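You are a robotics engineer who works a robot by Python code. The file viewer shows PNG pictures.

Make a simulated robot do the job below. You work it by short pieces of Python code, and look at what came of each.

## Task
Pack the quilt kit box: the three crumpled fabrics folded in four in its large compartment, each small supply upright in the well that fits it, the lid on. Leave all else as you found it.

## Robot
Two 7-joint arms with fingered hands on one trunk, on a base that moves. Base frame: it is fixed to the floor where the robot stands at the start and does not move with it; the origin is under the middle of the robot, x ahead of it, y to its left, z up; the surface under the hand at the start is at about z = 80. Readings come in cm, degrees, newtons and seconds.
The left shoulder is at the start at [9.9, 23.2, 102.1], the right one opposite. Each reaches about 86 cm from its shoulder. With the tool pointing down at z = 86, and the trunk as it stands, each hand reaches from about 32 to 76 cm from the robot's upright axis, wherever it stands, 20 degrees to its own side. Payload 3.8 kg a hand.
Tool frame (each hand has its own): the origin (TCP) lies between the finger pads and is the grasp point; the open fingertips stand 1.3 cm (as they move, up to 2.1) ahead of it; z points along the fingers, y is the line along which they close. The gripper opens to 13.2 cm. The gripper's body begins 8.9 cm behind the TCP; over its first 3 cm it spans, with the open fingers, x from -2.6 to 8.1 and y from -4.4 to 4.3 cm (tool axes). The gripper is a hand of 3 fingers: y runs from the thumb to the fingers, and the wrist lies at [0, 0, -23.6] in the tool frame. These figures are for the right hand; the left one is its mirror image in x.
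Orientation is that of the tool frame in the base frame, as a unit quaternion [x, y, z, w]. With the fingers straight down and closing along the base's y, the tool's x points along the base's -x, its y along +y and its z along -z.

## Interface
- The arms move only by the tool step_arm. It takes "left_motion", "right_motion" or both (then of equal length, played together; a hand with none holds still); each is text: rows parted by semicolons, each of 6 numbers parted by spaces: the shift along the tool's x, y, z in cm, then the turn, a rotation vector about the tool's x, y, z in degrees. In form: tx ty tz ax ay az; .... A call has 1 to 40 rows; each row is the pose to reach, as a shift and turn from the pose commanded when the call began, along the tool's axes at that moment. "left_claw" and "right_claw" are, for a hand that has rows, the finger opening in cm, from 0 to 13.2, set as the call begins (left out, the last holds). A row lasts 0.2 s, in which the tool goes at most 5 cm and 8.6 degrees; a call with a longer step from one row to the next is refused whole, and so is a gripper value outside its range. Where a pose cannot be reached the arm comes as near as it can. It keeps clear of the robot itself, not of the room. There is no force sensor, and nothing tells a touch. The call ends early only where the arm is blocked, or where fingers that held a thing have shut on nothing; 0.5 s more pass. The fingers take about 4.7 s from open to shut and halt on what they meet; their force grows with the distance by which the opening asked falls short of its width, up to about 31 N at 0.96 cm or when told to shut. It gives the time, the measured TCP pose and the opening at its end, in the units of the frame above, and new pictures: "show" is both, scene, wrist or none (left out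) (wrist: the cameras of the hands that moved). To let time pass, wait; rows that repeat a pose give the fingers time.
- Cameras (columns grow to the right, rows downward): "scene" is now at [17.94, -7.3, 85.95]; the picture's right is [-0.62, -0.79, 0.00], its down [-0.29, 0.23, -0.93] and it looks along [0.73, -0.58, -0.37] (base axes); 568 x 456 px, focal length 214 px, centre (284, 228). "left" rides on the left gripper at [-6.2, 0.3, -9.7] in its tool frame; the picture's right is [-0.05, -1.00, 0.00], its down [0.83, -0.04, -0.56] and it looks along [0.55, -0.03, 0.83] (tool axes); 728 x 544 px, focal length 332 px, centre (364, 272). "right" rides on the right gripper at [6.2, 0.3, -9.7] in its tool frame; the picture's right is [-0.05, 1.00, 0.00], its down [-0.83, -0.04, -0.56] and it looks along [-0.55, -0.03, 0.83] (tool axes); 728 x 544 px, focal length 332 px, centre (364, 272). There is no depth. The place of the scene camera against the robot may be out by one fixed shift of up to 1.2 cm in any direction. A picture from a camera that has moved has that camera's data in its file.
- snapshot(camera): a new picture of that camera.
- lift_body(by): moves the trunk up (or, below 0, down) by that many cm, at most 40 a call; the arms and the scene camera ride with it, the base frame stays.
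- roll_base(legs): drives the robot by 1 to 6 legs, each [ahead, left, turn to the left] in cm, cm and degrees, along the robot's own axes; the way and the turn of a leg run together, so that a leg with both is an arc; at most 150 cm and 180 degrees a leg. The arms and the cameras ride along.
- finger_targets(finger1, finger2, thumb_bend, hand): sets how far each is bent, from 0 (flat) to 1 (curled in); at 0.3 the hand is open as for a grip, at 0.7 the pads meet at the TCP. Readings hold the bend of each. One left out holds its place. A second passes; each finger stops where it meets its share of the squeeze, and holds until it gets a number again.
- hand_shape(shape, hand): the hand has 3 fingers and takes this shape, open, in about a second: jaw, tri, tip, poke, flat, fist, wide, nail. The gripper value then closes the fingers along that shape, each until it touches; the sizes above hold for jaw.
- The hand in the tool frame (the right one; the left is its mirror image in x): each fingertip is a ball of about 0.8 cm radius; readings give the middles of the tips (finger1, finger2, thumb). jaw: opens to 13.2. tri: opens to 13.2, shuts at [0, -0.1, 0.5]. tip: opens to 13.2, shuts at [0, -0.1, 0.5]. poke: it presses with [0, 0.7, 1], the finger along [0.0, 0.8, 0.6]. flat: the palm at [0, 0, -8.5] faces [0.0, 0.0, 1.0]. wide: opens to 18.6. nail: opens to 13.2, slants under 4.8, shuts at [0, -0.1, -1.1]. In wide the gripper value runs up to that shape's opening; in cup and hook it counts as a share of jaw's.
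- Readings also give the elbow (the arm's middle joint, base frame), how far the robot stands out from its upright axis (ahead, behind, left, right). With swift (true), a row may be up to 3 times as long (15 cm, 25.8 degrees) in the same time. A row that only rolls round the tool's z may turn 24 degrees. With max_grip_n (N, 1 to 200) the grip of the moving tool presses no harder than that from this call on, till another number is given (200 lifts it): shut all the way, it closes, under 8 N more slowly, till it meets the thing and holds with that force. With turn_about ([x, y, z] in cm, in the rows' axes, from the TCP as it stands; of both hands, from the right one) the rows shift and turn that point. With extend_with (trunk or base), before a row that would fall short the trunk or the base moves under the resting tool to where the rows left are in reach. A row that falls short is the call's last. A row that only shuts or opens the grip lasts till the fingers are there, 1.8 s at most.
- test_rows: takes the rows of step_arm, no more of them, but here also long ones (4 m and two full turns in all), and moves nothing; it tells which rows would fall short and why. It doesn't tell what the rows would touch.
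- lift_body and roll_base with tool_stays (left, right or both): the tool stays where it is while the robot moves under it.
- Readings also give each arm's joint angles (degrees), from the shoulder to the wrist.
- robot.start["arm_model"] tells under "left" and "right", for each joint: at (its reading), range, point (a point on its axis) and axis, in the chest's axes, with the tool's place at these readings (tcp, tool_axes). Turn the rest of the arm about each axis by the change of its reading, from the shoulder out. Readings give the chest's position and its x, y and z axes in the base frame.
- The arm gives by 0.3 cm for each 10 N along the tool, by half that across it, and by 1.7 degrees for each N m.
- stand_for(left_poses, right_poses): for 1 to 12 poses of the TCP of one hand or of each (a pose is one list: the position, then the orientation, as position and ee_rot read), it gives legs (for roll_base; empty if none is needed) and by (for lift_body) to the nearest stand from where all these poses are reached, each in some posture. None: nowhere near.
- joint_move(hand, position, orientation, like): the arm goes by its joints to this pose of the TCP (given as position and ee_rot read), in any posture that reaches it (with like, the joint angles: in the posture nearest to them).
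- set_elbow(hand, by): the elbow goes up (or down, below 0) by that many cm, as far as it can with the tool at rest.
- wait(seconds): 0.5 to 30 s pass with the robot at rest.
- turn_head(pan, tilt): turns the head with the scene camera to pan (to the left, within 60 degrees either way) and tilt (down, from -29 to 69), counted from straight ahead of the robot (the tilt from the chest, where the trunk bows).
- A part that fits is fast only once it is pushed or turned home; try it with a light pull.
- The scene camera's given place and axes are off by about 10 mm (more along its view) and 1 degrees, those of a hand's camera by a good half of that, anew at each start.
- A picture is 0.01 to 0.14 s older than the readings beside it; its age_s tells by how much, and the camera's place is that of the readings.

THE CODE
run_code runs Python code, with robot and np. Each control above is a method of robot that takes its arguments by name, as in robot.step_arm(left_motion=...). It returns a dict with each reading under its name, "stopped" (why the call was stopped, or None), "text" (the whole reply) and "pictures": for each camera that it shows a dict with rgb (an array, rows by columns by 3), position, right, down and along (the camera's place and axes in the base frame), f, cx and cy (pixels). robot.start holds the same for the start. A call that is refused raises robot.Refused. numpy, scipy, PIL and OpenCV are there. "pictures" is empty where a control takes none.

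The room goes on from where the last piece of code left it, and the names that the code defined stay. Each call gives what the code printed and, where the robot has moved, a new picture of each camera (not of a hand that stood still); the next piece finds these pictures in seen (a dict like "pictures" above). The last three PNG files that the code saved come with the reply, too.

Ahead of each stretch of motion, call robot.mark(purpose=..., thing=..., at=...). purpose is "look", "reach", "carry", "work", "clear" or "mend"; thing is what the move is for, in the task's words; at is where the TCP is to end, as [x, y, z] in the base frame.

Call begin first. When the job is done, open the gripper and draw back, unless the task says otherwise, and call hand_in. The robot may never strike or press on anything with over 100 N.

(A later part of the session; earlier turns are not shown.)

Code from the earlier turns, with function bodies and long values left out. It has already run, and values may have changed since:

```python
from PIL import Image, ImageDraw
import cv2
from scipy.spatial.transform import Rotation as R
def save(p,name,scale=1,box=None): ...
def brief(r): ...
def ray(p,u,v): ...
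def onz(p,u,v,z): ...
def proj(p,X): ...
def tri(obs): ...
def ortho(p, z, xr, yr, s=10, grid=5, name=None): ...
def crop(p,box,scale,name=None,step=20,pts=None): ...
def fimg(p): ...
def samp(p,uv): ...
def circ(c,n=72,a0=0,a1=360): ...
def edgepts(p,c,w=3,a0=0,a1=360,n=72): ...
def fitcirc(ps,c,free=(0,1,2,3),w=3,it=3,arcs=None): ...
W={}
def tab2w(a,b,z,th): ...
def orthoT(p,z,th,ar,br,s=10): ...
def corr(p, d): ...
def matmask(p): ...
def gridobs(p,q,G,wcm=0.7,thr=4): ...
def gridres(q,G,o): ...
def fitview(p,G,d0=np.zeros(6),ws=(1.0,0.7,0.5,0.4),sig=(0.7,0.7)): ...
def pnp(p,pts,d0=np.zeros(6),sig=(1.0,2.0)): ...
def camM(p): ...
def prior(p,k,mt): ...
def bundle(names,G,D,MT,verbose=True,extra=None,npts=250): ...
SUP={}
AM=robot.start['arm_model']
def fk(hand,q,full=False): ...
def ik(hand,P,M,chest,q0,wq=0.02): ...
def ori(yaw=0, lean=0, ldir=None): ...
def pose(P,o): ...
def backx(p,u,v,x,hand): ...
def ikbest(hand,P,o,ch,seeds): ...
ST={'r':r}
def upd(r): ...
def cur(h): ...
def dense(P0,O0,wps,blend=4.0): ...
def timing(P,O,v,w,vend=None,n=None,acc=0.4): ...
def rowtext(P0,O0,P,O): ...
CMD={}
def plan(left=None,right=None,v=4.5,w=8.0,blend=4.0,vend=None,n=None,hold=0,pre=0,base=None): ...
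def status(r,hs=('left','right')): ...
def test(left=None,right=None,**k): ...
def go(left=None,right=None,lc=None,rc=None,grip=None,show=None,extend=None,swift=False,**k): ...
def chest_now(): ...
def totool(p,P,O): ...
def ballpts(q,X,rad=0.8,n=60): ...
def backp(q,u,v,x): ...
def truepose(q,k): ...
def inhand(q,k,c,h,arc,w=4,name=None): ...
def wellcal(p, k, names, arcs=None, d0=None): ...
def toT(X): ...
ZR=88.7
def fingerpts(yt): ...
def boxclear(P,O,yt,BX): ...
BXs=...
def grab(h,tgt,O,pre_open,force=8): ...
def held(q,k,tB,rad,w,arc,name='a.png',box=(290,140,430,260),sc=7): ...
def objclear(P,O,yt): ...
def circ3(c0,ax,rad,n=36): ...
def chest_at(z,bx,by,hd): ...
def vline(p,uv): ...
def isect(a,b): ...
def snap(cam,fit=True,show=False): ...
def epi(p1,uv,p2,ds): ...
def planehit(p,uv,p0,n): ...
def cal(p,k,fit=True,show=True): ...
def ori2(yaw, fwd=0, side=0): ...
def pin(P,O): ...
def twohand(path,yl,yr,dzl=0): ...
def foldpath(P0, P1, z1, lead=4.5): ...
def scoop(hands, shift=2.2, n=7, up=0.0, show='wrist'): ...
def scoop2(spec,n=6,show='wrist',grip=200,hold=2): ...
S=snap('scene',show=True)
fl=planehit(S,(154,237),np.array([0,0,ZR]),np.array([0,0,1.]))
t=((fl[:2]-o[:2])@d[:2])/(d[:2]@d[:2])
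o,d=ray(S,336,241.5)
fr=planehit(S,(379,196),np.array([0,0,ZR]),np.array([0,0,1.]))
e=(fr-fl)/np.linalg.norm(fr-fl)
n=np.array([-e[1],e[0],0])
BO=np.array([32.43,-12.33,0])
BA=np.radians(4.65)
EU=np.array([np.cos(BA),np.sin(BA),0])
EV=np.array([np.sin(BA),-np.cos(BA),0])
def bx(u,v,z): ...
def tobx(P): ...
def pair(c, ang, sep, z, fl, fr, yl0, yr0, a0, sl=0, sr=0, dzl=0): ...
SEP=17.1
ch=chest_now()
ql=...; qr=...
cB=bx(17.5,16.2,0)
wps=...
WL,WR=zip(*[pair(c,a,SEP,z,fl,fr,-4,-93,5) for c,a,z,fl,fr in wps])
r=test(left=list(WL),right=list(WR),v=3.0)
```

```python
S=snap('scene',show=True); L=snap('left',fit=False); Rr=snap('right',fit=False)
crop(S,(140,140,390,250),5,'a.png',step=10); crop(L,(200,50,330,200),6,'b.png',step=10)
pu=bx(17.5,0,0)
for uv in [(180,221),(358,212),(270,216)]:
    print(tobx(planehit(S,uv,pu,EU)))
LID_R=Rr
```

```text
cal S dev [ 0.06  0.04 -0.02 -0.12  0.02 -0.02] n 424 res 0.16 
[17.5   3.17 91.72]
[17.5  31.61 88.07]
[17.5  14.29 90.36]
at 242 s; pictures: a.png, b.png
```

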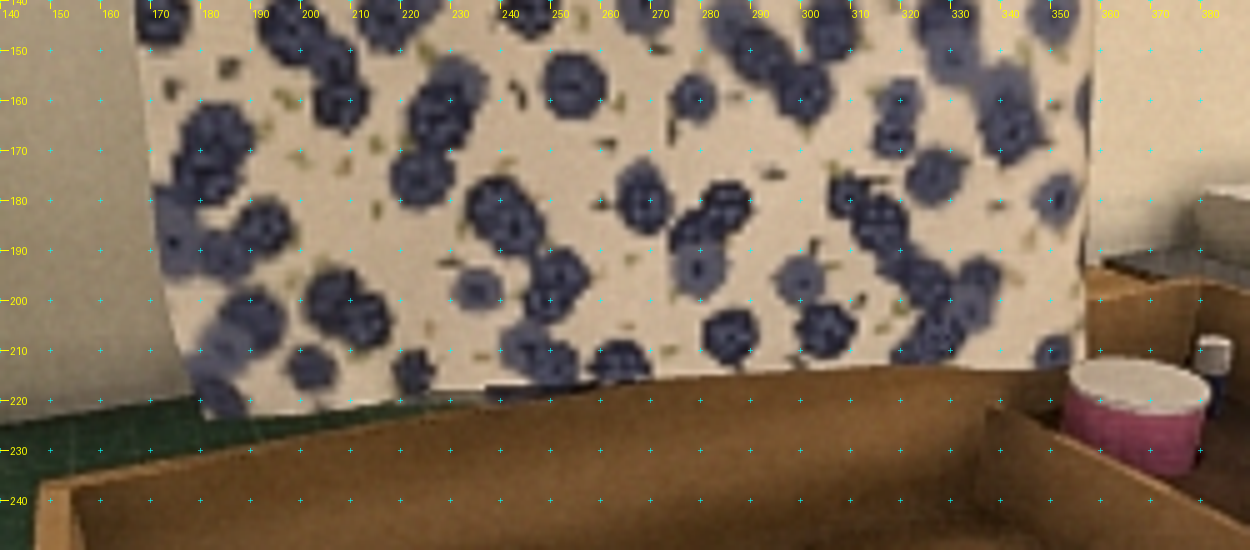

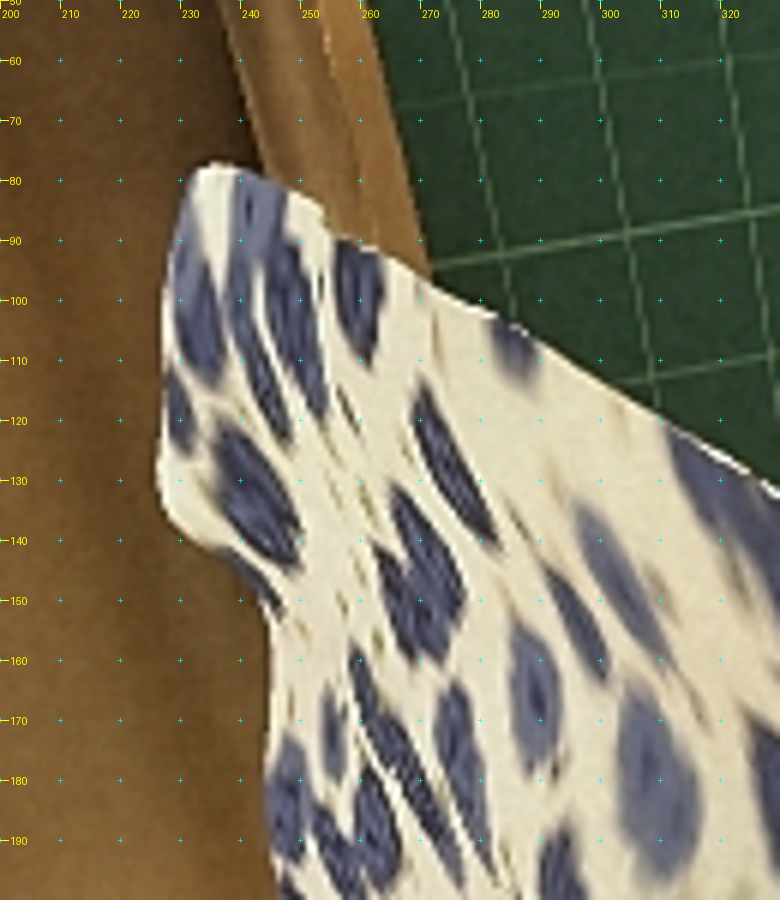

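```python
def edgeplane(p,a,b):
    o,d1=ray(p,*a); _,d2=ray(p,*b); n=np.cross(d1,d2); return o,n/np.linalg.norm(n)
o,n=edgeplane(Rr,(317,2),(315,190))
for uv in [(357,212),(359,140),(362,60)]: print('crease',tobx(planehit(S,uv,o,n)))
for u_ in (17.5,19,20.5,22):
    P_=planehit(S,(181,223.5),bx(u_,0,0),EU); print(u_,tobx(P_),proj(L,P_))
for u_ in (17.5,19,20.5,22):
    P_=planehit(S,(171,180),bx(u_,0,0),EU); print(u_,tobx(P_),proj(L,P_))
print(tobx(cur('left')[0]),tobx(cur('right')[0]))
```

```text
crease [12.46 25.52 90.76]
crease [ 14.32  25.77 100.12]
crease [ 15.89  25.94 108.92]
17.5 [17.5   3.22 91.41] [225.7   84.25]
19 [19.    3.26 90.82] [243.99  81.35]
20.5 [20.5   3.3  90.23] [261.04  78.65]
22 [22.    3.34 89.64] [276.95  76.13]
17.5 [17.5   3.11 96.3 ] [235.51  86.05]
19 [19.    3.14 96.01] [257.31  82.68]
20.5 [20.5   3.18 95.72] [277.77  79.52]
22 [22.    3.21 95.42] [297.01  76.55]
[ 17.4    7.65 113.36] [ 17.4   24.62 113.36]
at 242 s; pictures: none, as the robot has not moved
```

```python
def bpair(ul,vl,zl,ur,vr,zr,fl,fr,yl=85.65,yr=-3.35,sl=0,sr=0):
    tw=np.degrees(np.arctan2(ur-ul,vr-vl))
    a=ori2(yl+tw,fl,sl); b=ori2(yr+tw,fr,sr)
    return (pin(bx(ul,vl,zl),a),a),(pin(bx(ur,vr,zr),b),b)
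wp=[bpair(17.8,8.3,109,19.5,25.3,109,27,31),bpair(19.0,8.9,104.6,22.8,25.55,104.8,27,38)]
WL,WR=zip(*wp)
r=test(left=list(WL),right=list(WR),v=2.2)
if 'every row' in r['text']:
    robot.mark(purpose='carry',thing='spotted fabric',at=[float(x) for x in WL[-1][0]])
    go(left=list(WL),right=list(WR),v=2.2,vend=1.0,show='both')
    S=cal(seen['scene'],'S') if False else snap('scene'); crop(S,(140,140,400,330),4,'a.png',step=20)
```

```text
7 rows: every row is in reach
left fingertips at the last pose, as now bent (base frame): [[51.7, -18.6, 104.3], [51.9, -20.9, 104.5], [52.5, -19.6, 105.0]]
right fingertips at the last pose, as now bent (base frame): [[56.2, -35.7, 104.1], [58.1, -35.0, 105.4], [57.2, -36.1, 104.9]]
t 243.6 stopped: None base [2.35, -10.42, 0.3] chest [4.03, -10.55, 114.47]
  left [51.9, -19.76, 105.05] [0.736, -0.635, 0.178, -0.152] open 0.0 q [121.1, 26.4, -73.5, 92.3, -101.8, 92.0, 99.9] elb [39.51, 10.1, 124.7]
  right [56.87, -35.87, 105.16] [-0.082, 0.942, -0.026, 0.325] open 0.0 q [98.2, 85.6, -65.5, 123.3, 70.6, -73.9, -33.6] elb [25.71, -60.8, 122.4]
    left rows 6 err [ 0.02 -0.1   0.05] deg 0.16
    right rows 6 err [-0.08  0.08  0.01] deg 0.44
at 244 s; pictures: scene, right, left, a.png
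```

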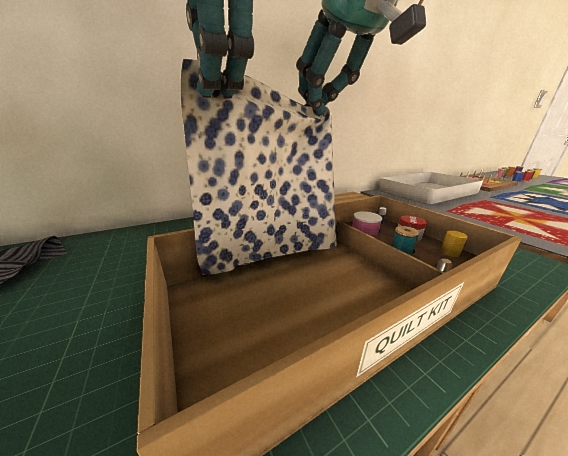

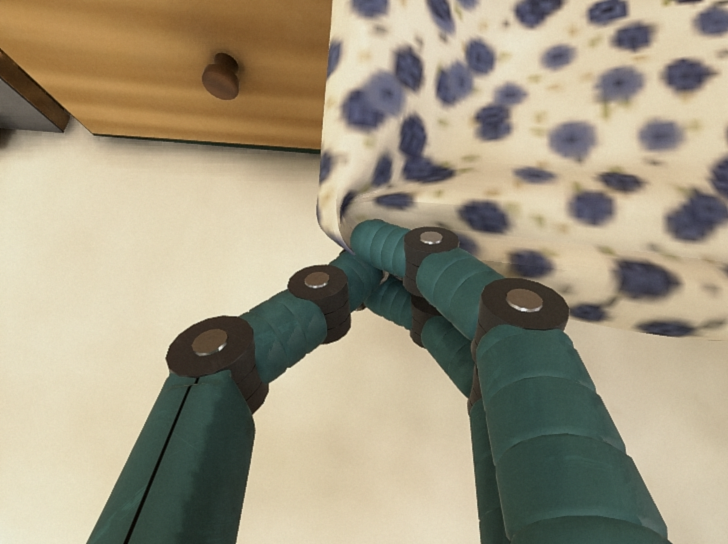

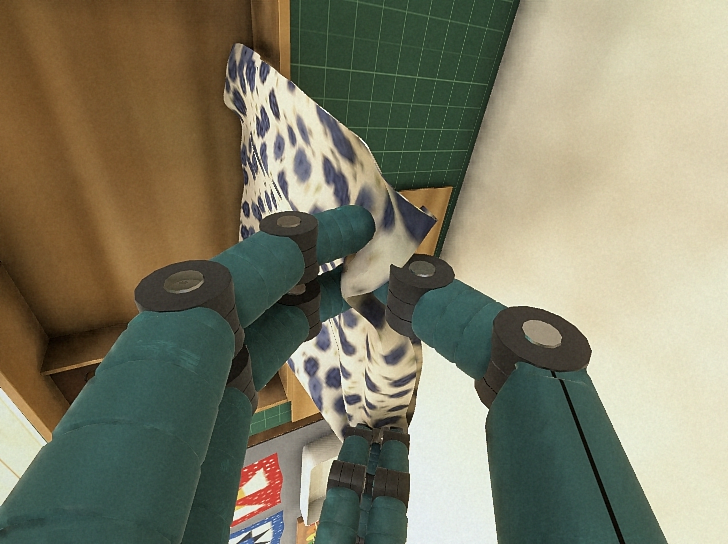

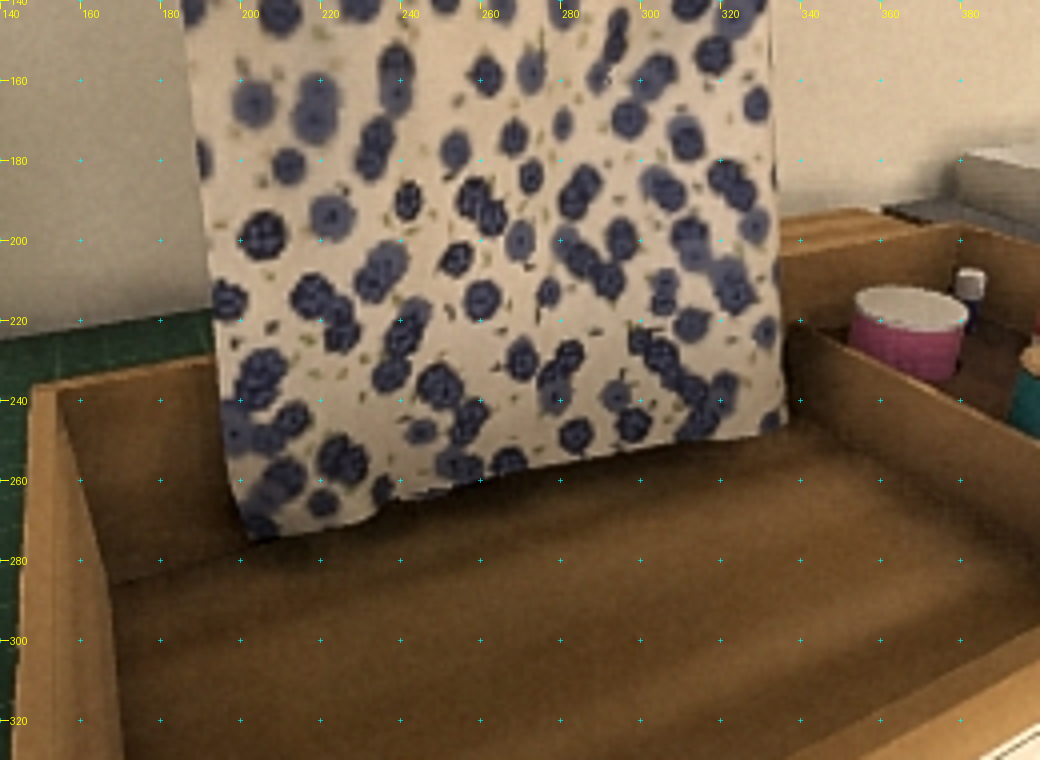

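```python
L=snap('left',fit=False); Rr=snap('right',fit=False)
o,n=edgeplane(Rr,(332,2),(319,190))
for uv in [(337,246),(333,160)]: print('crease',tobx(planehit(S,uv,o,n)))
for uv in [(202.5,275.5),(232,268.5),(270,257),(300,251),(337,246)]:
    print(uv,[tobx(onz(S,*uv,z)).round(1) for z in (81,82,83)], proj(L,onz(S,*uv,82)).round(),proj(L,onz(S,*uv,83)).round())
```

```text
crease [17.73 27.87 81.98]
crease [20.67 27.31 96.81]
(202.5, 275.5) [array([21.5,  4.8, 81. ]), array([20. ,  4.7, 82. ]), array([18.6,  4.6, 83. ])] [248.  50.] [231.  47.]
(232, 268.5) [array([21.2,  9.2, 81. ]), array([19.7,  8.9, 82. ]), array([18.3,  8.6, 83. ])] [249. 110.] [233. 107.]
(270, 257) [array([21.4, 16. , 81. ]), array([20. , 15.4, 82. ]), array([18.6, 14.7, 83. ])] [257. 184.] [243. 182.]
(300, 251) [array([20.7, 21.8, 81. ]), array([19.3, 20.8, 82. ]), array([17.9, 19.9, 83. ])] [254. 234.] [241. 233.]
(337, 246) [array([19. , 29.2, 81. ]), array([17.7, 27.9, 82. ]), array([16.4, 26.5, 83. ])] [244. 290.] [232. 288.]
at 244 s; pictures: none, as the robot has not moved
```

```python
wp=[bpair(18.6,8.8,103.6,21.0,25.6,104.2,27,35),
    bpair(16.0,8.6,102.8,17.2,25.6,103.5,25,29),
    bpair(13.0,8.5,101.7,13.4,25.5,102.4,22,22),
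    bpair(9.0,8.5,99.0,9.0,25.5,99.7,18,13),
    bpair(5.8,8.5,95.6,5.6,25.5,96.2,14,6),
    bpair(4.3,8.5,92.6,4.1,25.5,93.2,12,3)]
WL,WR=zip(*wp)
r=test(left=list(WL),right=list(WR),v=1.6,blend=2)
if 'every row' in r['text']:
    robot.mark(purpose='work',thing='spotted fabric',at=[float(x) for x in WL[-1][0]])
    go(left=list(WL),right=list(WR),v=1.6,blend=2,show='both')
```

```text
16 rows: every row is in reach
left fingertips at the last pose, as now bent (base frame): [[37.1, -19.2, 92.5], [36.9, -21.6, 92.5], [37.9, -20.5, 92.9]]
right fingertips at the last pose, as now bent (base frame): [[37.4, -36.9, 93.2], [39.8, -36.7, 93.3], [38.6, -37.6, 93.4]]
t 247.7 stopped: None base [2.35, -10.42, 0.3] chest [4.03, -10.56, 114.48]
  left [37.24, -20.44, 93.05] [-0.673, 0.732, -0.071, 0.078] open 0.0 q [112.5, 20.4, -77.6, 108.5, -97.3, 89.3, 107.0] elb [40.29, 8.2, 118.7]
  right [38.54, -37.35, 93.65] [0.037, 0.999, 0.002, 0.024] open 0.0 q [90.7, 92.1, -70.3, 135.5, 94.9, -79.9, -20.3] elb [22.29, -62.9, 121.5]
    left rows 16 err [-0.07  0.01  0.01] deg 0.24
    right rows 16 err [-0.02  0.06  0.  ] deg 0.35
at 248 s; pictures: scene, right, left
```

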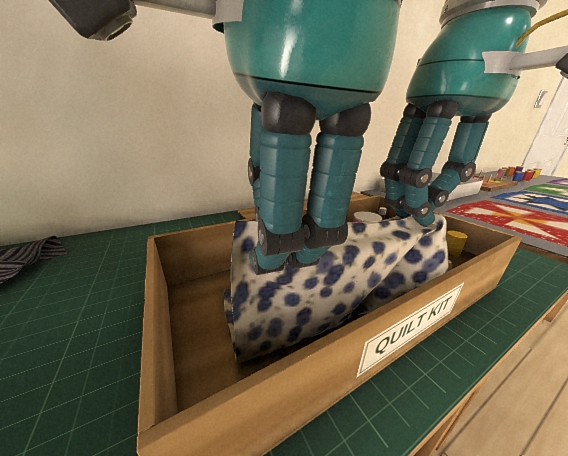

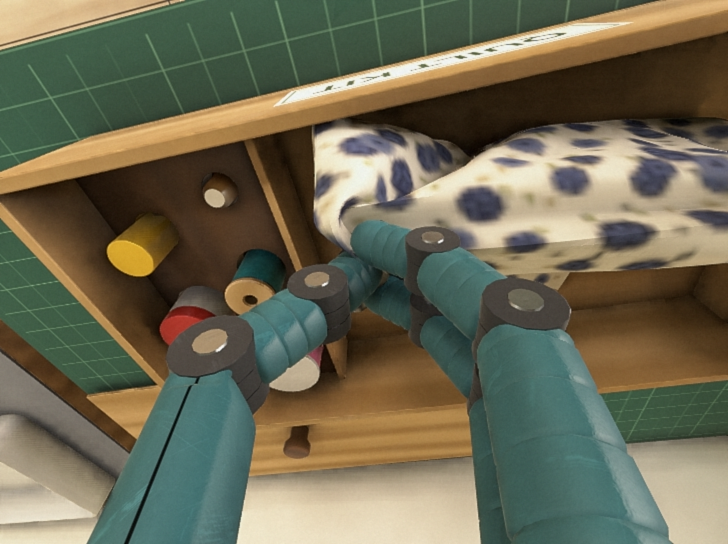

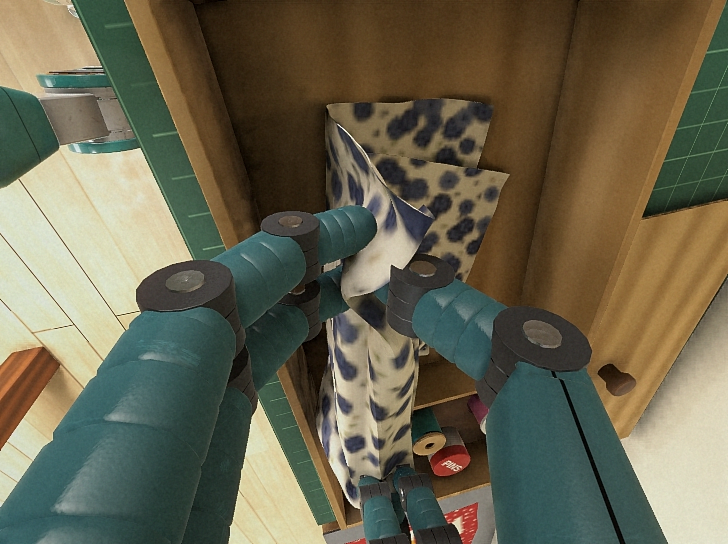

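```python
def orthob(p,z,ur=(-2,23),vr=(-2,33),s=22,name=None,grid=5):
    us=np.arange(ur[1],ur[0],-1/s); vs=np.arange(vr[0],vr[1],1/s); V,U=np.meshgrid(vs,us)
    Pw=BO+U[...,None]*EU+V[...,None]*EV+np.array([0,0,z])
    uv=proj(p,Pw).astype(np.float32)-0.5; zc=(Pw-np.array(p['position']))@np.array(p['along']); uv[zc<=0]=-10
    im=Image.fromarray(cv2.remap(p['rgb'],uv[...,0],uv[...,1],cv2.INTER_CUBIC)); d=ImageDraw.Draw(im,'RGBA')
    for u in np.arange(0,ur[1],grid): r_=(ur[1]-u)*s; d.line([(0,r_),(im.width,r_)],fill=(255,255,0,80)); d.text((2,r_-10),f'{u:g}',fill=(255,255,0,255))
    for v in np.arange(0,vr[1],grid): c=(v-vr[0])*s; d.line([(c,0),(c,im.height)],fill=(255,255,0,80)); d.text((c+2,2),f'{v:g}',fill=(255,255,0,255))
    d.rectangle([(0-vr[0])*s,(ur[1]-21.2)*s,(30.5-vr[0])*s,ur[1]*s],outline=(255,0,0,160))
    if name: im.save(name)
    return im
def twob(ps,z,name='a.png',**k):
    ims=[orthob(p,z,**k) for p in ps]; im=Image.new('RGB',(sum(i.width for i in ims),ims[0].height)); x=0
    for i in ims: im.paste(i,(x,0)); x+=i.width
    im.save(name)
L=snap('left',fit=False); Rr=snap('right',fit=False); S=snap('scene')
twob([L,Rr],81.3,s=20)
crop(Rr,(290,100,728,340),3,'b.png',step=0); crop(S,(210,190,480,380),4,'c.png',step=0)
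```

```text
at 248 s; pictures: a.png, b.png, c.png
```

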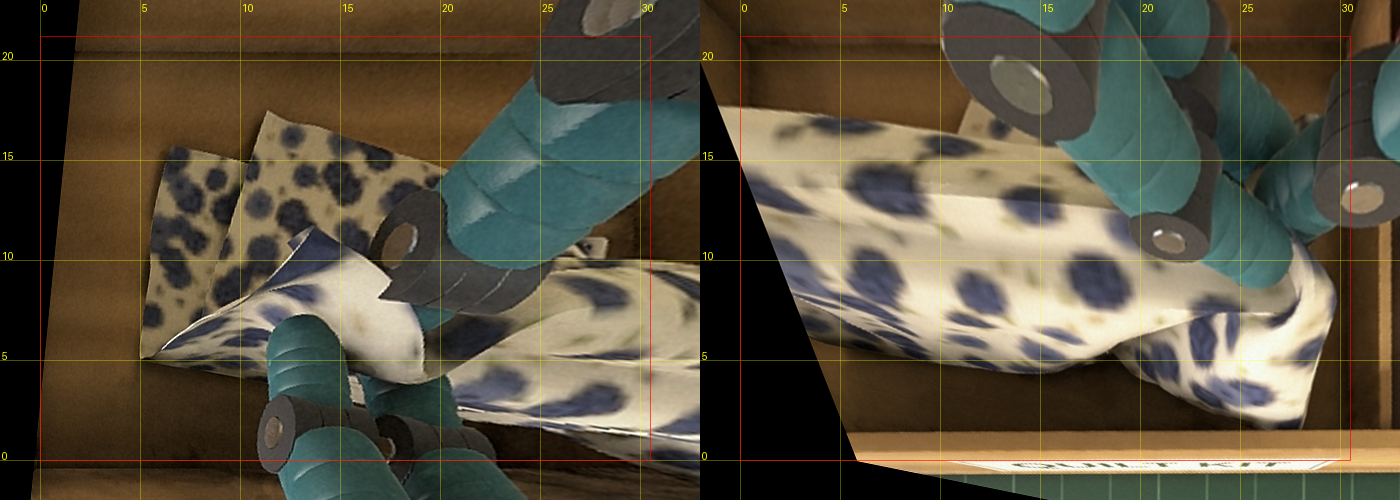

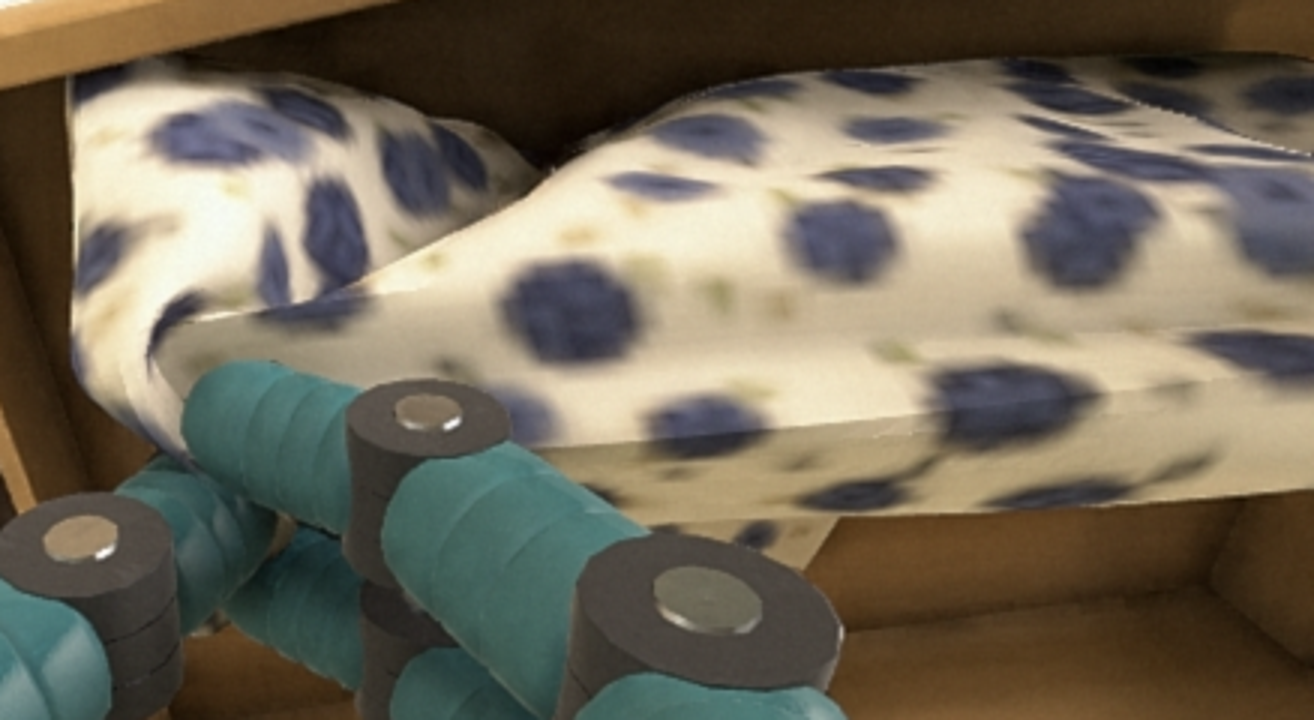

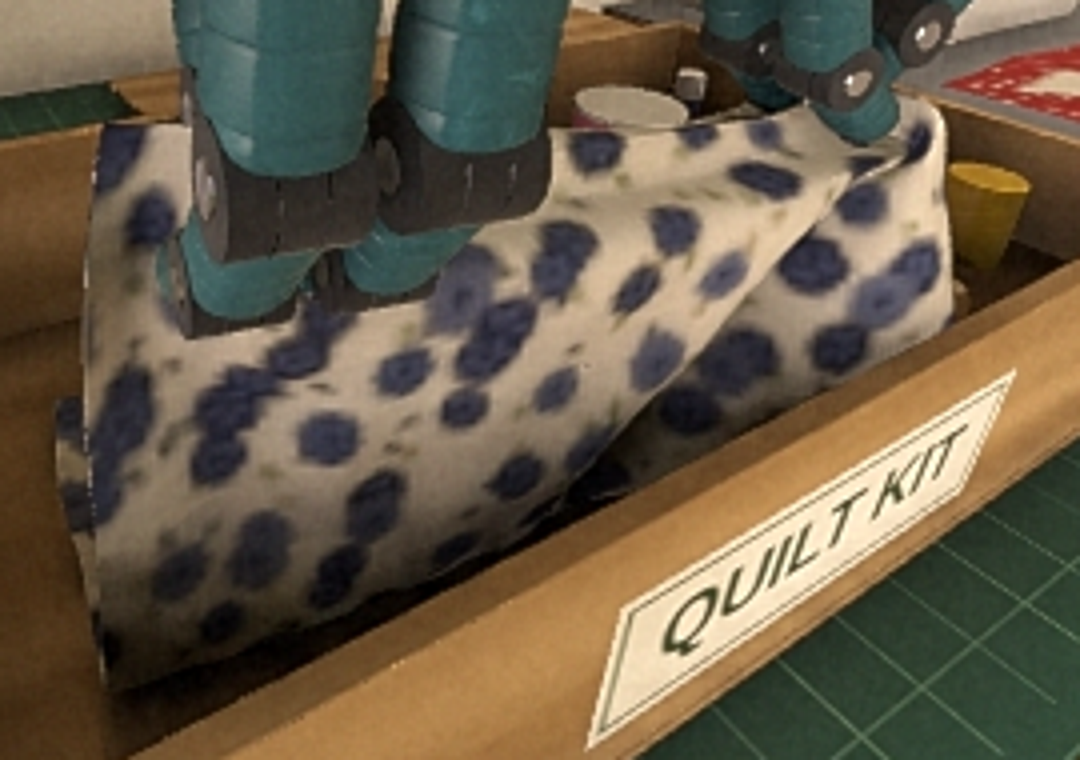

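```python
wp=[bpair(5.8,8.6,91.9,7.3,25.5,93.1,14,10),bpair(7.6,8.7,90.6,11.0,25.4,92.2,16,18)]
WL,WR=zip(*wp)
r=test(left=list(WL),right=list(WR),v=1.5,blend=2)
if 'every row' in r['text']:
    robot.mark(purpose='work',thing='spotted fabric',at=[float(x) for x in WL[-1][0]])
    go(left=list(WL),right=list(WR),v=1.5,blend=2,show='both')
    L=snap('left',fit=False); Rr=snap('right',fit=False); twob([L,Rr],81.3,s=20)
```

```text
7 rows: every row is in reach
left fingertips at the last pose, as now bent (base frame): [[40.3, -19.3, 90.4], [40.5, -21.7, 90.5], [41.2, -20.3, 90.9]]
right fingertips at the last pose, as now bent (base frame): [[44.3, -36.5, 91.9], [46.5, -35.9, 92.5], [45.5, -37.0, 92.3]]
t 249.5 stopped: None base [2.35, -10.43, 0.3] chest [4.02, -10.57, 114.48]
  left [40.56, -20.44, 91.01] [0.742, -0.656, 0.105, -0.089] open 0.0 q [110.5, 20.6, -80.2, 106.1, -103.7, 87.7, 116.4] elb [40.49, 8.71, 117.4]
  right [45.29, -36.75, 92.67] [-0.068, 0.985, -0.009, 0.157] open 0.0 q [87.4, 89.2, -70.3, 134.5, 76.3, -73.2, -27.4] elb [23.5, -62.51, 120.11]
    left rows 7 err [-0.03 -0.05 -0.02] deg 0.38
    right rows 7 err [-0.02  0.    0.04] deg 0.37
at 250 s; pictures: scene, right, left, a.png
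```

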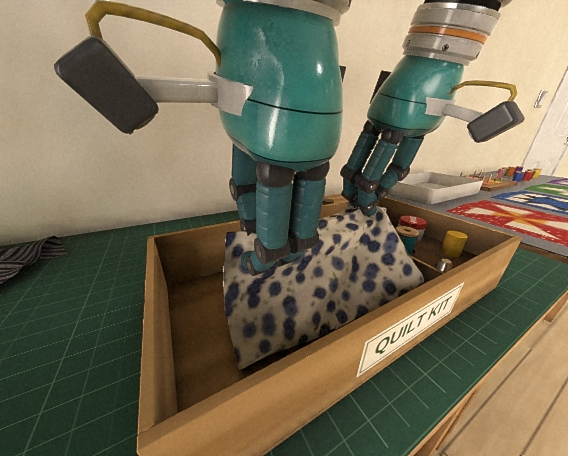

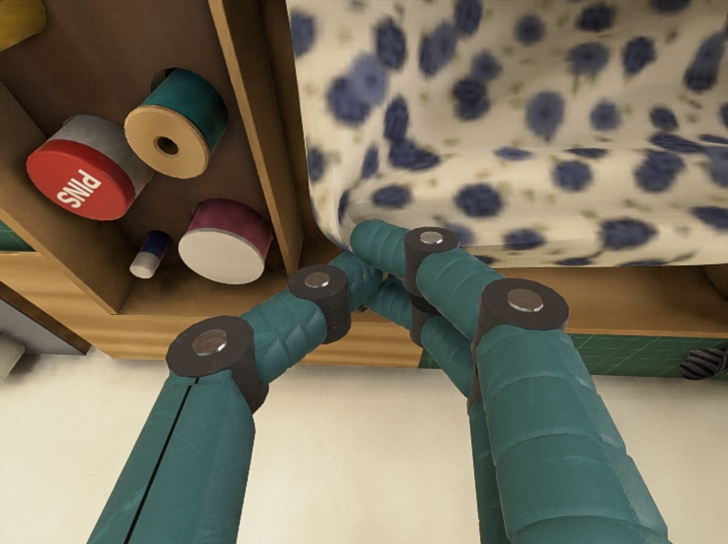

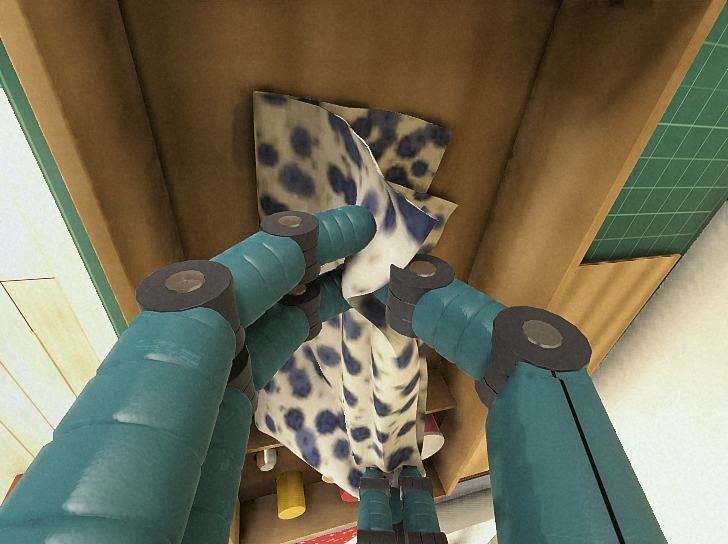

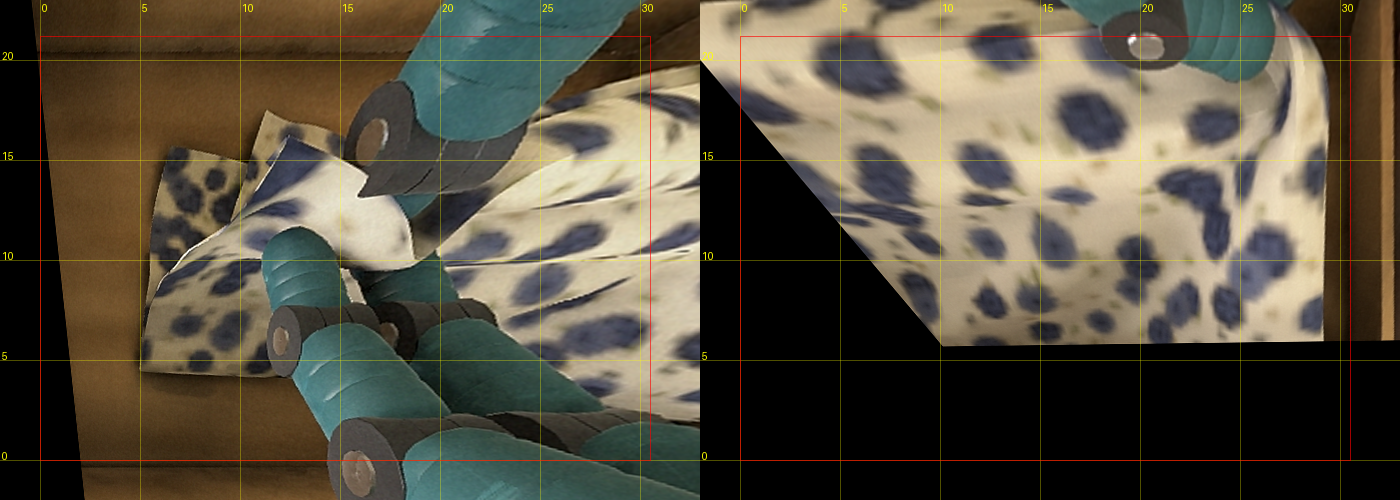

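```python
S=snap('scene')
crop(S,(330,190,470,320),6,'a.png',step=10); crop(L,(220,330,470,510),4,'b.png',step=20)
print(tri([(S,424,278),(L,255,420)]))
```

```text
(array([ 37.08, -39.06,  85.16]), [array([-1.8,  2.8]), array([0.4, 5.6])])
at 250 s; pictures: a.png, b.png
```

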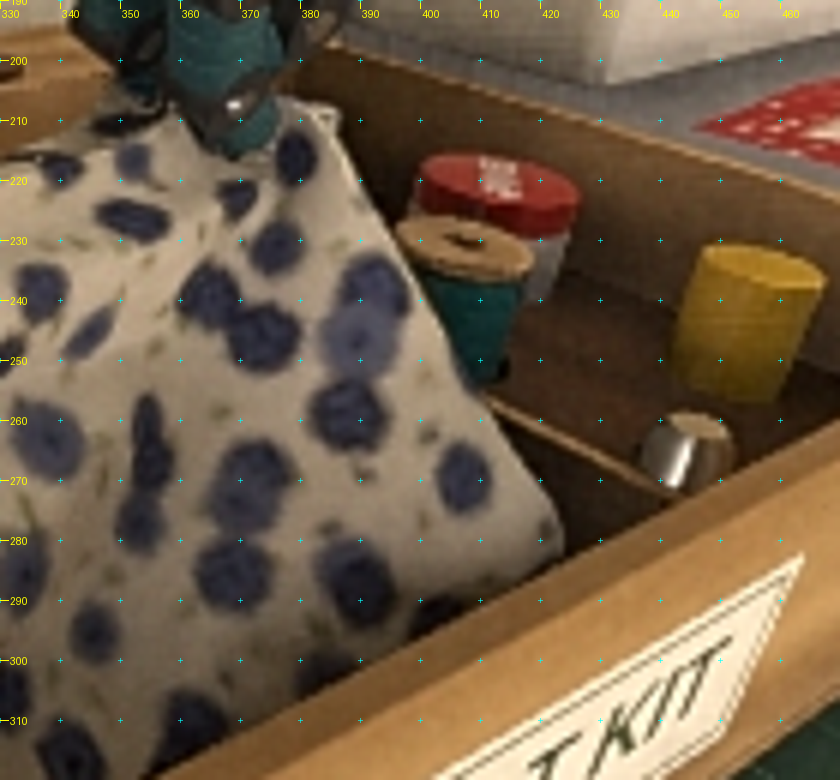

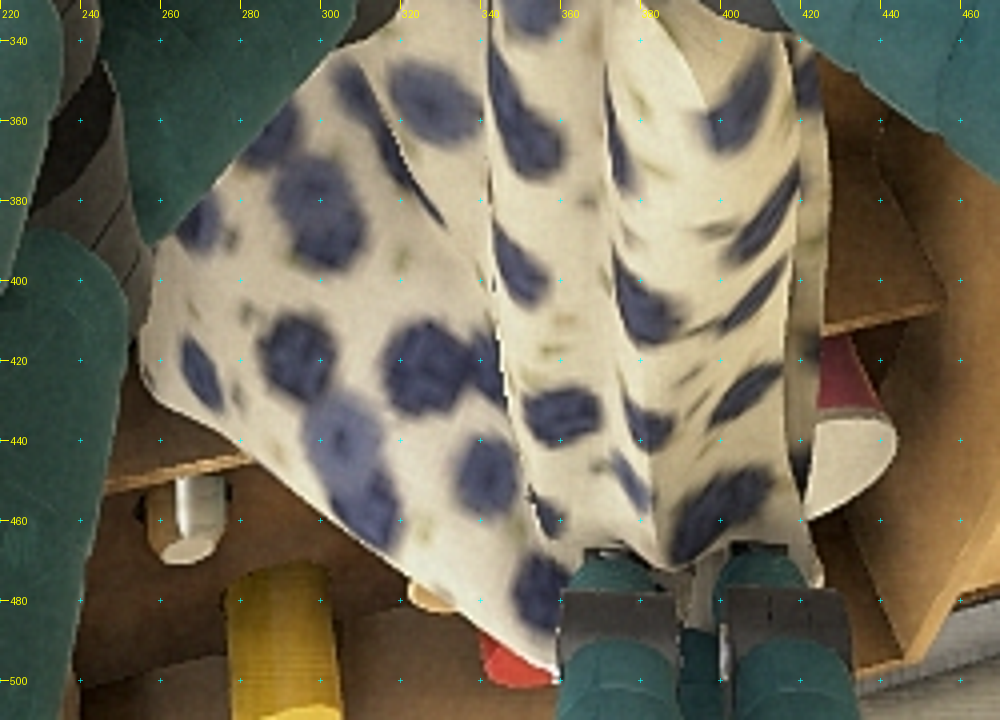

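```python
print(W); print(SUP)
```

```text
{'thimble': array([ 38.28, -45.71,  84.44,   1.05]), 'yellow': array([ 40.52, -50.8 ,  84.44,   1.35]), 'spool': array([ 44.24, -45.03,  84.44,   1.7 ]), 'pins': array([ 47.27, -50.22,  84.44,   2.13]), 'ribbon': array([ 52.18, -44.84,  84.44,   2.6 ]), 'blue': array([ 53.62, -50.01,  84.44,   0.76])}
{'pins': array([32.73, -0.72, 84.95,  2.02]), 'ribbon': array([37.21, 10.54, 84.51,  2.5 ]), 'yellow': array([46.04, 17.83, 85.12,  1.24]), 'spool': array([49.41, 23.84, 85.15,  1.6 ]), 'blue': array([40.86, 31.03, 84.95,  0.63]), 'thimble': array([41.34, 42.62, 83.15,  0.55])}
at 250 s; pictures: none, as the robot has not moved
```

```python
def clear_in(P,O,opening):
    s=fingerpts(max(0.8,opening/2+0.8)); X=P+O.apply(s[:,:3])+[0,0,0.3]; rr=s[:,3]; Xb=tobx(X); out={}
    def wall(d,top):  # d: distance to the inner face (wall 0.65 thick)
        dz=np.maximum(Xb[:,2]-top,0); dd=np.where(d>0,d,np.where(d>-0.65,0,-d-0.65)); return round(float((np.hypot(dd,dz)-rr).min()),2)
    out['near']=wall(Xb[:,0],ZR); out['far']=wall(21.2-Xb[:,0],ZR); out['left']=wall(Xb[:,1],ZR); out['div']=wall(30.5-Xb[:,1],85.1)
    for k in ('thimble','spool','ribbon'):
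        d=np.maximum(np.linalg.norm(X[:,:2]-W[k][:2],axis=1)-W[k][3],0); out[k]=round(float((np.hypot(d,np.maximum(X[:,2]-87.5,0))-rr).min()),2)
    return out
for sr in (0,-10,-18):
  for vr in (25.5,26.2):
    a,b=bpair(13.5,9.6,83.2,13.7,vr,83.5,15,15,sl=-6,sr=sr)
    print(sr,vr,clear_in(*b,0),clear_in(*b,2.0))
print(clear_in(*a,0),clear_in(*a,2.5))
```

```text
0 25.5 {'near': 10.03, 'far': 5.45, 'left': 19.69, 'div': 1.25, 'thimble': 7.45, 'spool': 1.92, 'ribbon': 2.94} {'near': 10.04, 'far': 5.33, 'left': 19.28, 'div': 0.79, 'thimble': 7.21, 'spool': 1.64, 'ribbon': 2.79}
0 26.2 {'near': 10.03, 'far': 5.45, 'left': 20.39, 'div': 0.65, 'thimble': 7.18, 'spool': 1.4, 'ribbon': 2.52} {'near': 10.04, 'far': 5.32, 'left': 19.98, 'div': 0.15, 'thimble': 6.96, 'spool': 1.16, 'ribbon': 2.38}
-10 25.5 {'near': 10.03, 'far': 5.39, 'left': 18.97, 'div': 1.88, 'thimble': 7.91, 'spool': 2.82, 'ribbon': 3.62} {'near': 10.03, 'far': 5.29, 'left': 18.52, 'div': 1.36, 'thimble': 7.7, 'spool': 2.64, 'ribbon': 3.38}
-10 26.2 {'near': 10.03, 'far': 5.39, 'left': 19.67, 'div': 1.24, 'thimble': 7.59, 'spool': 2.28, 'ribbon': 3.11} {'near': 10.03, 'far': 5.28, 'left': 19.22, 'div': 0.76, 'thimble': 7.41, 'spool': 2.11, 'ribbon': 2.88}
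-18 25.5 {'near': 10.01, 'far': 5.33, 'left': 18.08, 'div': 2.3, 'thimble': 8.38, 'spool': 3.62, 'ribbon': 4.13} {'near': 10.01, 'far': 5.25, 'left': 17.98, 'div': 1.86, 'thimble': 8.21, 'spool': 3.4, 'ribbon': 3.78}
-18 26.2 {'near': 10.01, 'far': 5.33, 'left': 18.78, 'div': 1.64, 'thimble': 8.03, 'spool': 3.06, 'ribbon': 3.57} {'near': 10.01, 'far': 5.25, 'left': 18.68, 'div': 1.22, 'thimble': 7.87, 'spool': 2.82, 'ribbon': 3.23}
{'near': 6.64, 'far': 3.51, 'left': 5.86, 'div': 19.02, 'thimble': 22.34, 'spool': 20.61, 'ribbon': 20.36} {'near': 6.15, 'far': 3.2, 'left': 5.82, 'div': 19.18, 'thimble': 22.34, 'spool': 20.63, 'ribbon': 20.61}
at 250 s; pictures: none, as the robot has not moved
```

```python
wp=[bpair(10.6,9.1,87.8,12.9,25.6,88.9,15,16,sl=-3,sr=-5),bpair(12.6,9.4,85.2,13.6,25.8,85.8,13,14,sl=-5,sr=-9),bpair(13.1,9.5,83.3,13.7,25.8,83.7,12,12,sl=-5,sr=-10)]
WL,WR=zip(*wp)
r=test(left=list(WL),right=list(WR),v=1.5,blend=2)
if 'every row' in r['text']:
    robot.mark(purpose='work',thing='spotted fabric',at=[float(x) for x in WL[-1][0]])
    go(left=list(WL),right=list(WR),v=1.5,blend=2,show='both')
    L=snap('left',fit=False); Rr=snap('right',fit=False); twob([L,Rr],81.8,s=20)
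```

```text
8 rows: every row is in reach
left fingertips at the last pose, as now bent (base frame): [[46.0, -19.5, 83.1], [45.9, -21.9, 83.3], [46.8, -20.7, 83.6]]
right fingertips at the last pose, as now bent (base frame): [[47.1, -36.6, 83.4], [49.4, -36.3, 83.8], [48.2, -37.1, 83.9]]
t 251.6 stopped: None base [2.35, -10.42, 0.3] chest [4.01, -10.55, 114.48]
  left [46.24, -20.63, 83.74] [-0.691, 0.714, -0.102, 0.048] open 0.0 q [102.2, 21.5, -84.3, 94.3, -108.0, 75.9, 95.2] elb [40.49, 10.6, 112.61]
  right [48.13, -36.9, 84.13] [0.008, 0.99, -0.087, 0.108] open 0.0 q [83.3, 72.8, -76.6, 121.4, 66.7, -81.7, -17.5] elb [29.91, -58.61, 114.29]
    left rows 8 err [0.08 0.07 0.  ] deg 0.53
    right rows 8 err [ 0.05 -0.04 -0.  ] deg 0.46
at 252 s; pictures: scene, right, left, a.png
```

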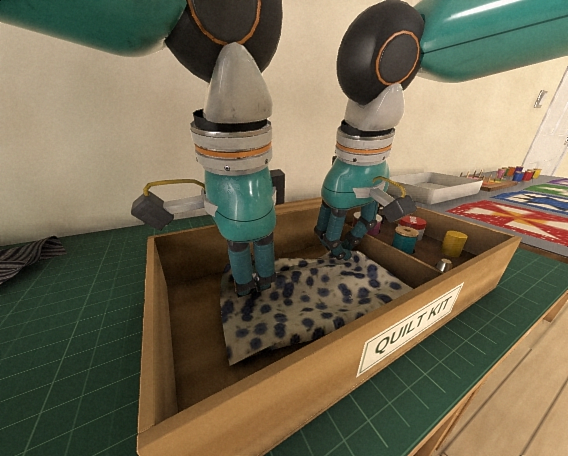

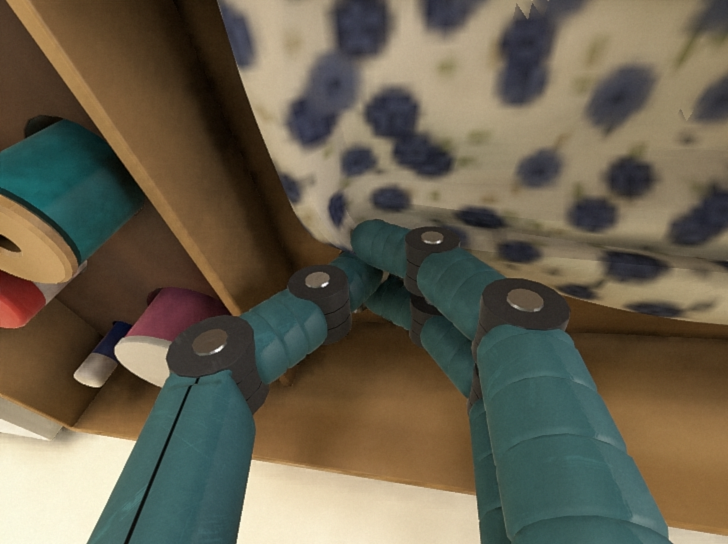

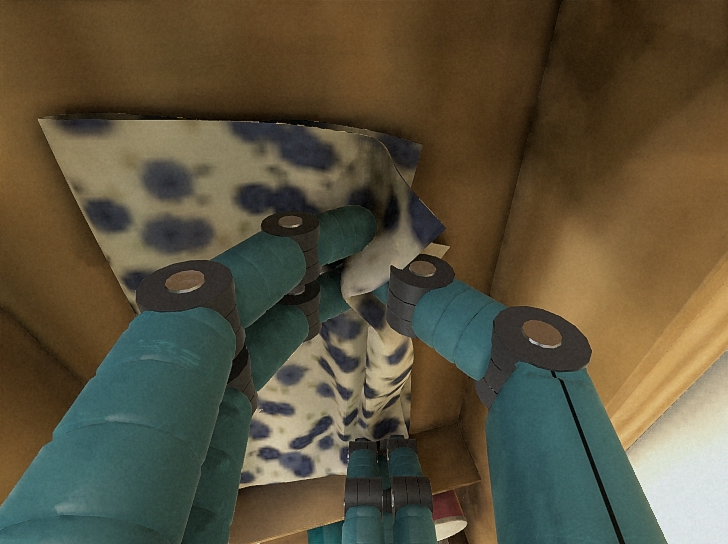

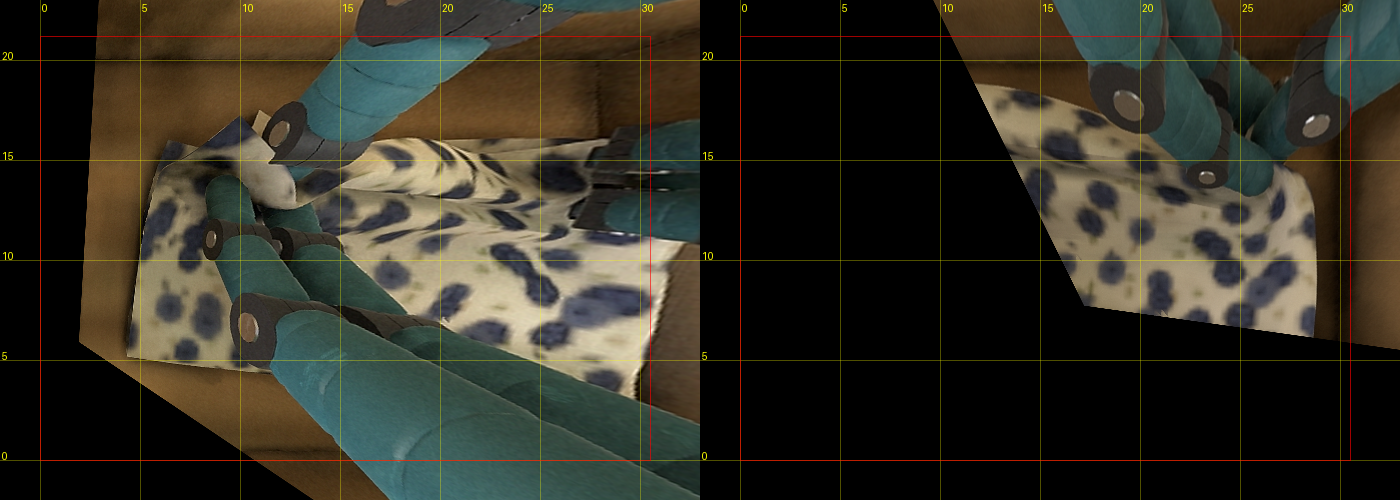

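```python
wp=[bpair(14.2,9.5,83.5,13.9,25.5,83.8,12,12,sl=-5,sr=-10),bpair(15.3,9.3,84.6,14.4,25.3,85.0,14,12,sl=-5,sr=-10),bpair(15.8,8.8,88,14.6,25.3,88.5,14,12,sl=-4,sr=-8),bpair(14,7.0,97,13.5,25.0,97,8,6,sl=0,sr=0)]
for a,b in wp: print(clear_in(*a,2.6)['far'],clear_in(*b,2.2)['div'])
WL,WR=zip(*wp)
robot.mark(purpose='clear',thing='spotted fabric',at=[float(x) for x in WL[-1][0]])
# slow at first so that the fingers are open before the hands rise
pl=plan(left=list(WL[:1]),right=list(WR[:1]),v=0.3,n=4)
pl2=plan(left=list(WL[1:]),right=list(WR[1:]),v=2.2,blend=2,base={'left':WL[0],'right':WR[0]})
def joinrun(pls,lc=None,rc=None,show='both',grip=None,dry=False):
    a={}
    for h in pls[0]:
        P=np.concatenate([p[h][0] for p in pls]); O=R.concatenate([p[h][1] for p in pls]); a[h+'_motion']=rowtext(*cur(h),P,O); CMD[h]=(P[-1],O[-1])
    if dry: r=robot.test_rows(**a); print(len(P),r['text']); return r
    if lc is not None: a['left_claw']=float(lc)
    if rc is not None: a['right_claw']=float(rc)
    if grip: a['max_grip_n']=grip
    r=upd(robot.step_arm(**a,show=show)); status(r,list(pls[0]))
    for h in pls[0]: print('   ',h,'rows',len(P),'err',cur(h)[0]-CMD[h][0])
    return r
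r=joinrun([pl,pl2],dry=True)
if 'every row' in r['text']:
    joinrun([pl,pl2],lc=2.6,rc=2.2)
    L=snap('left',fit=False); Rr=snap('right',fit=False); twob([L,Rr],82,s=20)
```

```text
2.28 1.48
1.71 2.29
2.31 4.35
9.48 11.91
15 every row is in reach
left fingertips at the last pose, as now bent (base frame): [[46.8, -16.9, 96.9], [46.4, -19.3, 96.9], [47.5, -18.2, 97.2]]
right fingertips at the last pose, as now bent (base frame): [[46.8, -35.6, 96.9], [49.2, -35.5, 97.1], [47.9, -36.3, 97.2]]
t 255.0 stopped: None base [2.35, -10.42, 0.3] chest [3.99, -10.56, 114.54]
  left [46.9, -18.18, 97.44] [-0.666, 0.743, -0.048, 0.049] open 2.61 q [114.1, 27.3, -75.4, 92.5, -89.1, 88.6, 83.1] elb [40.3, 11.7, 120.91]
  right [47.98, -36.16, 97.52] [0.044, 0.998, -0.001, 0.049] open 2.07 q [93.6, 80.9, -65.4, 116.9, 94.9, -87.6, -26.5] elb [27.62, -59.92, 120.39]
    left rows 15 err [ 0.01 -0.01 -0.01]
    right rows 15 err [ 0.11 -0.01  0.07]
at 255 s; pictures: scene, right, left, a.png
```

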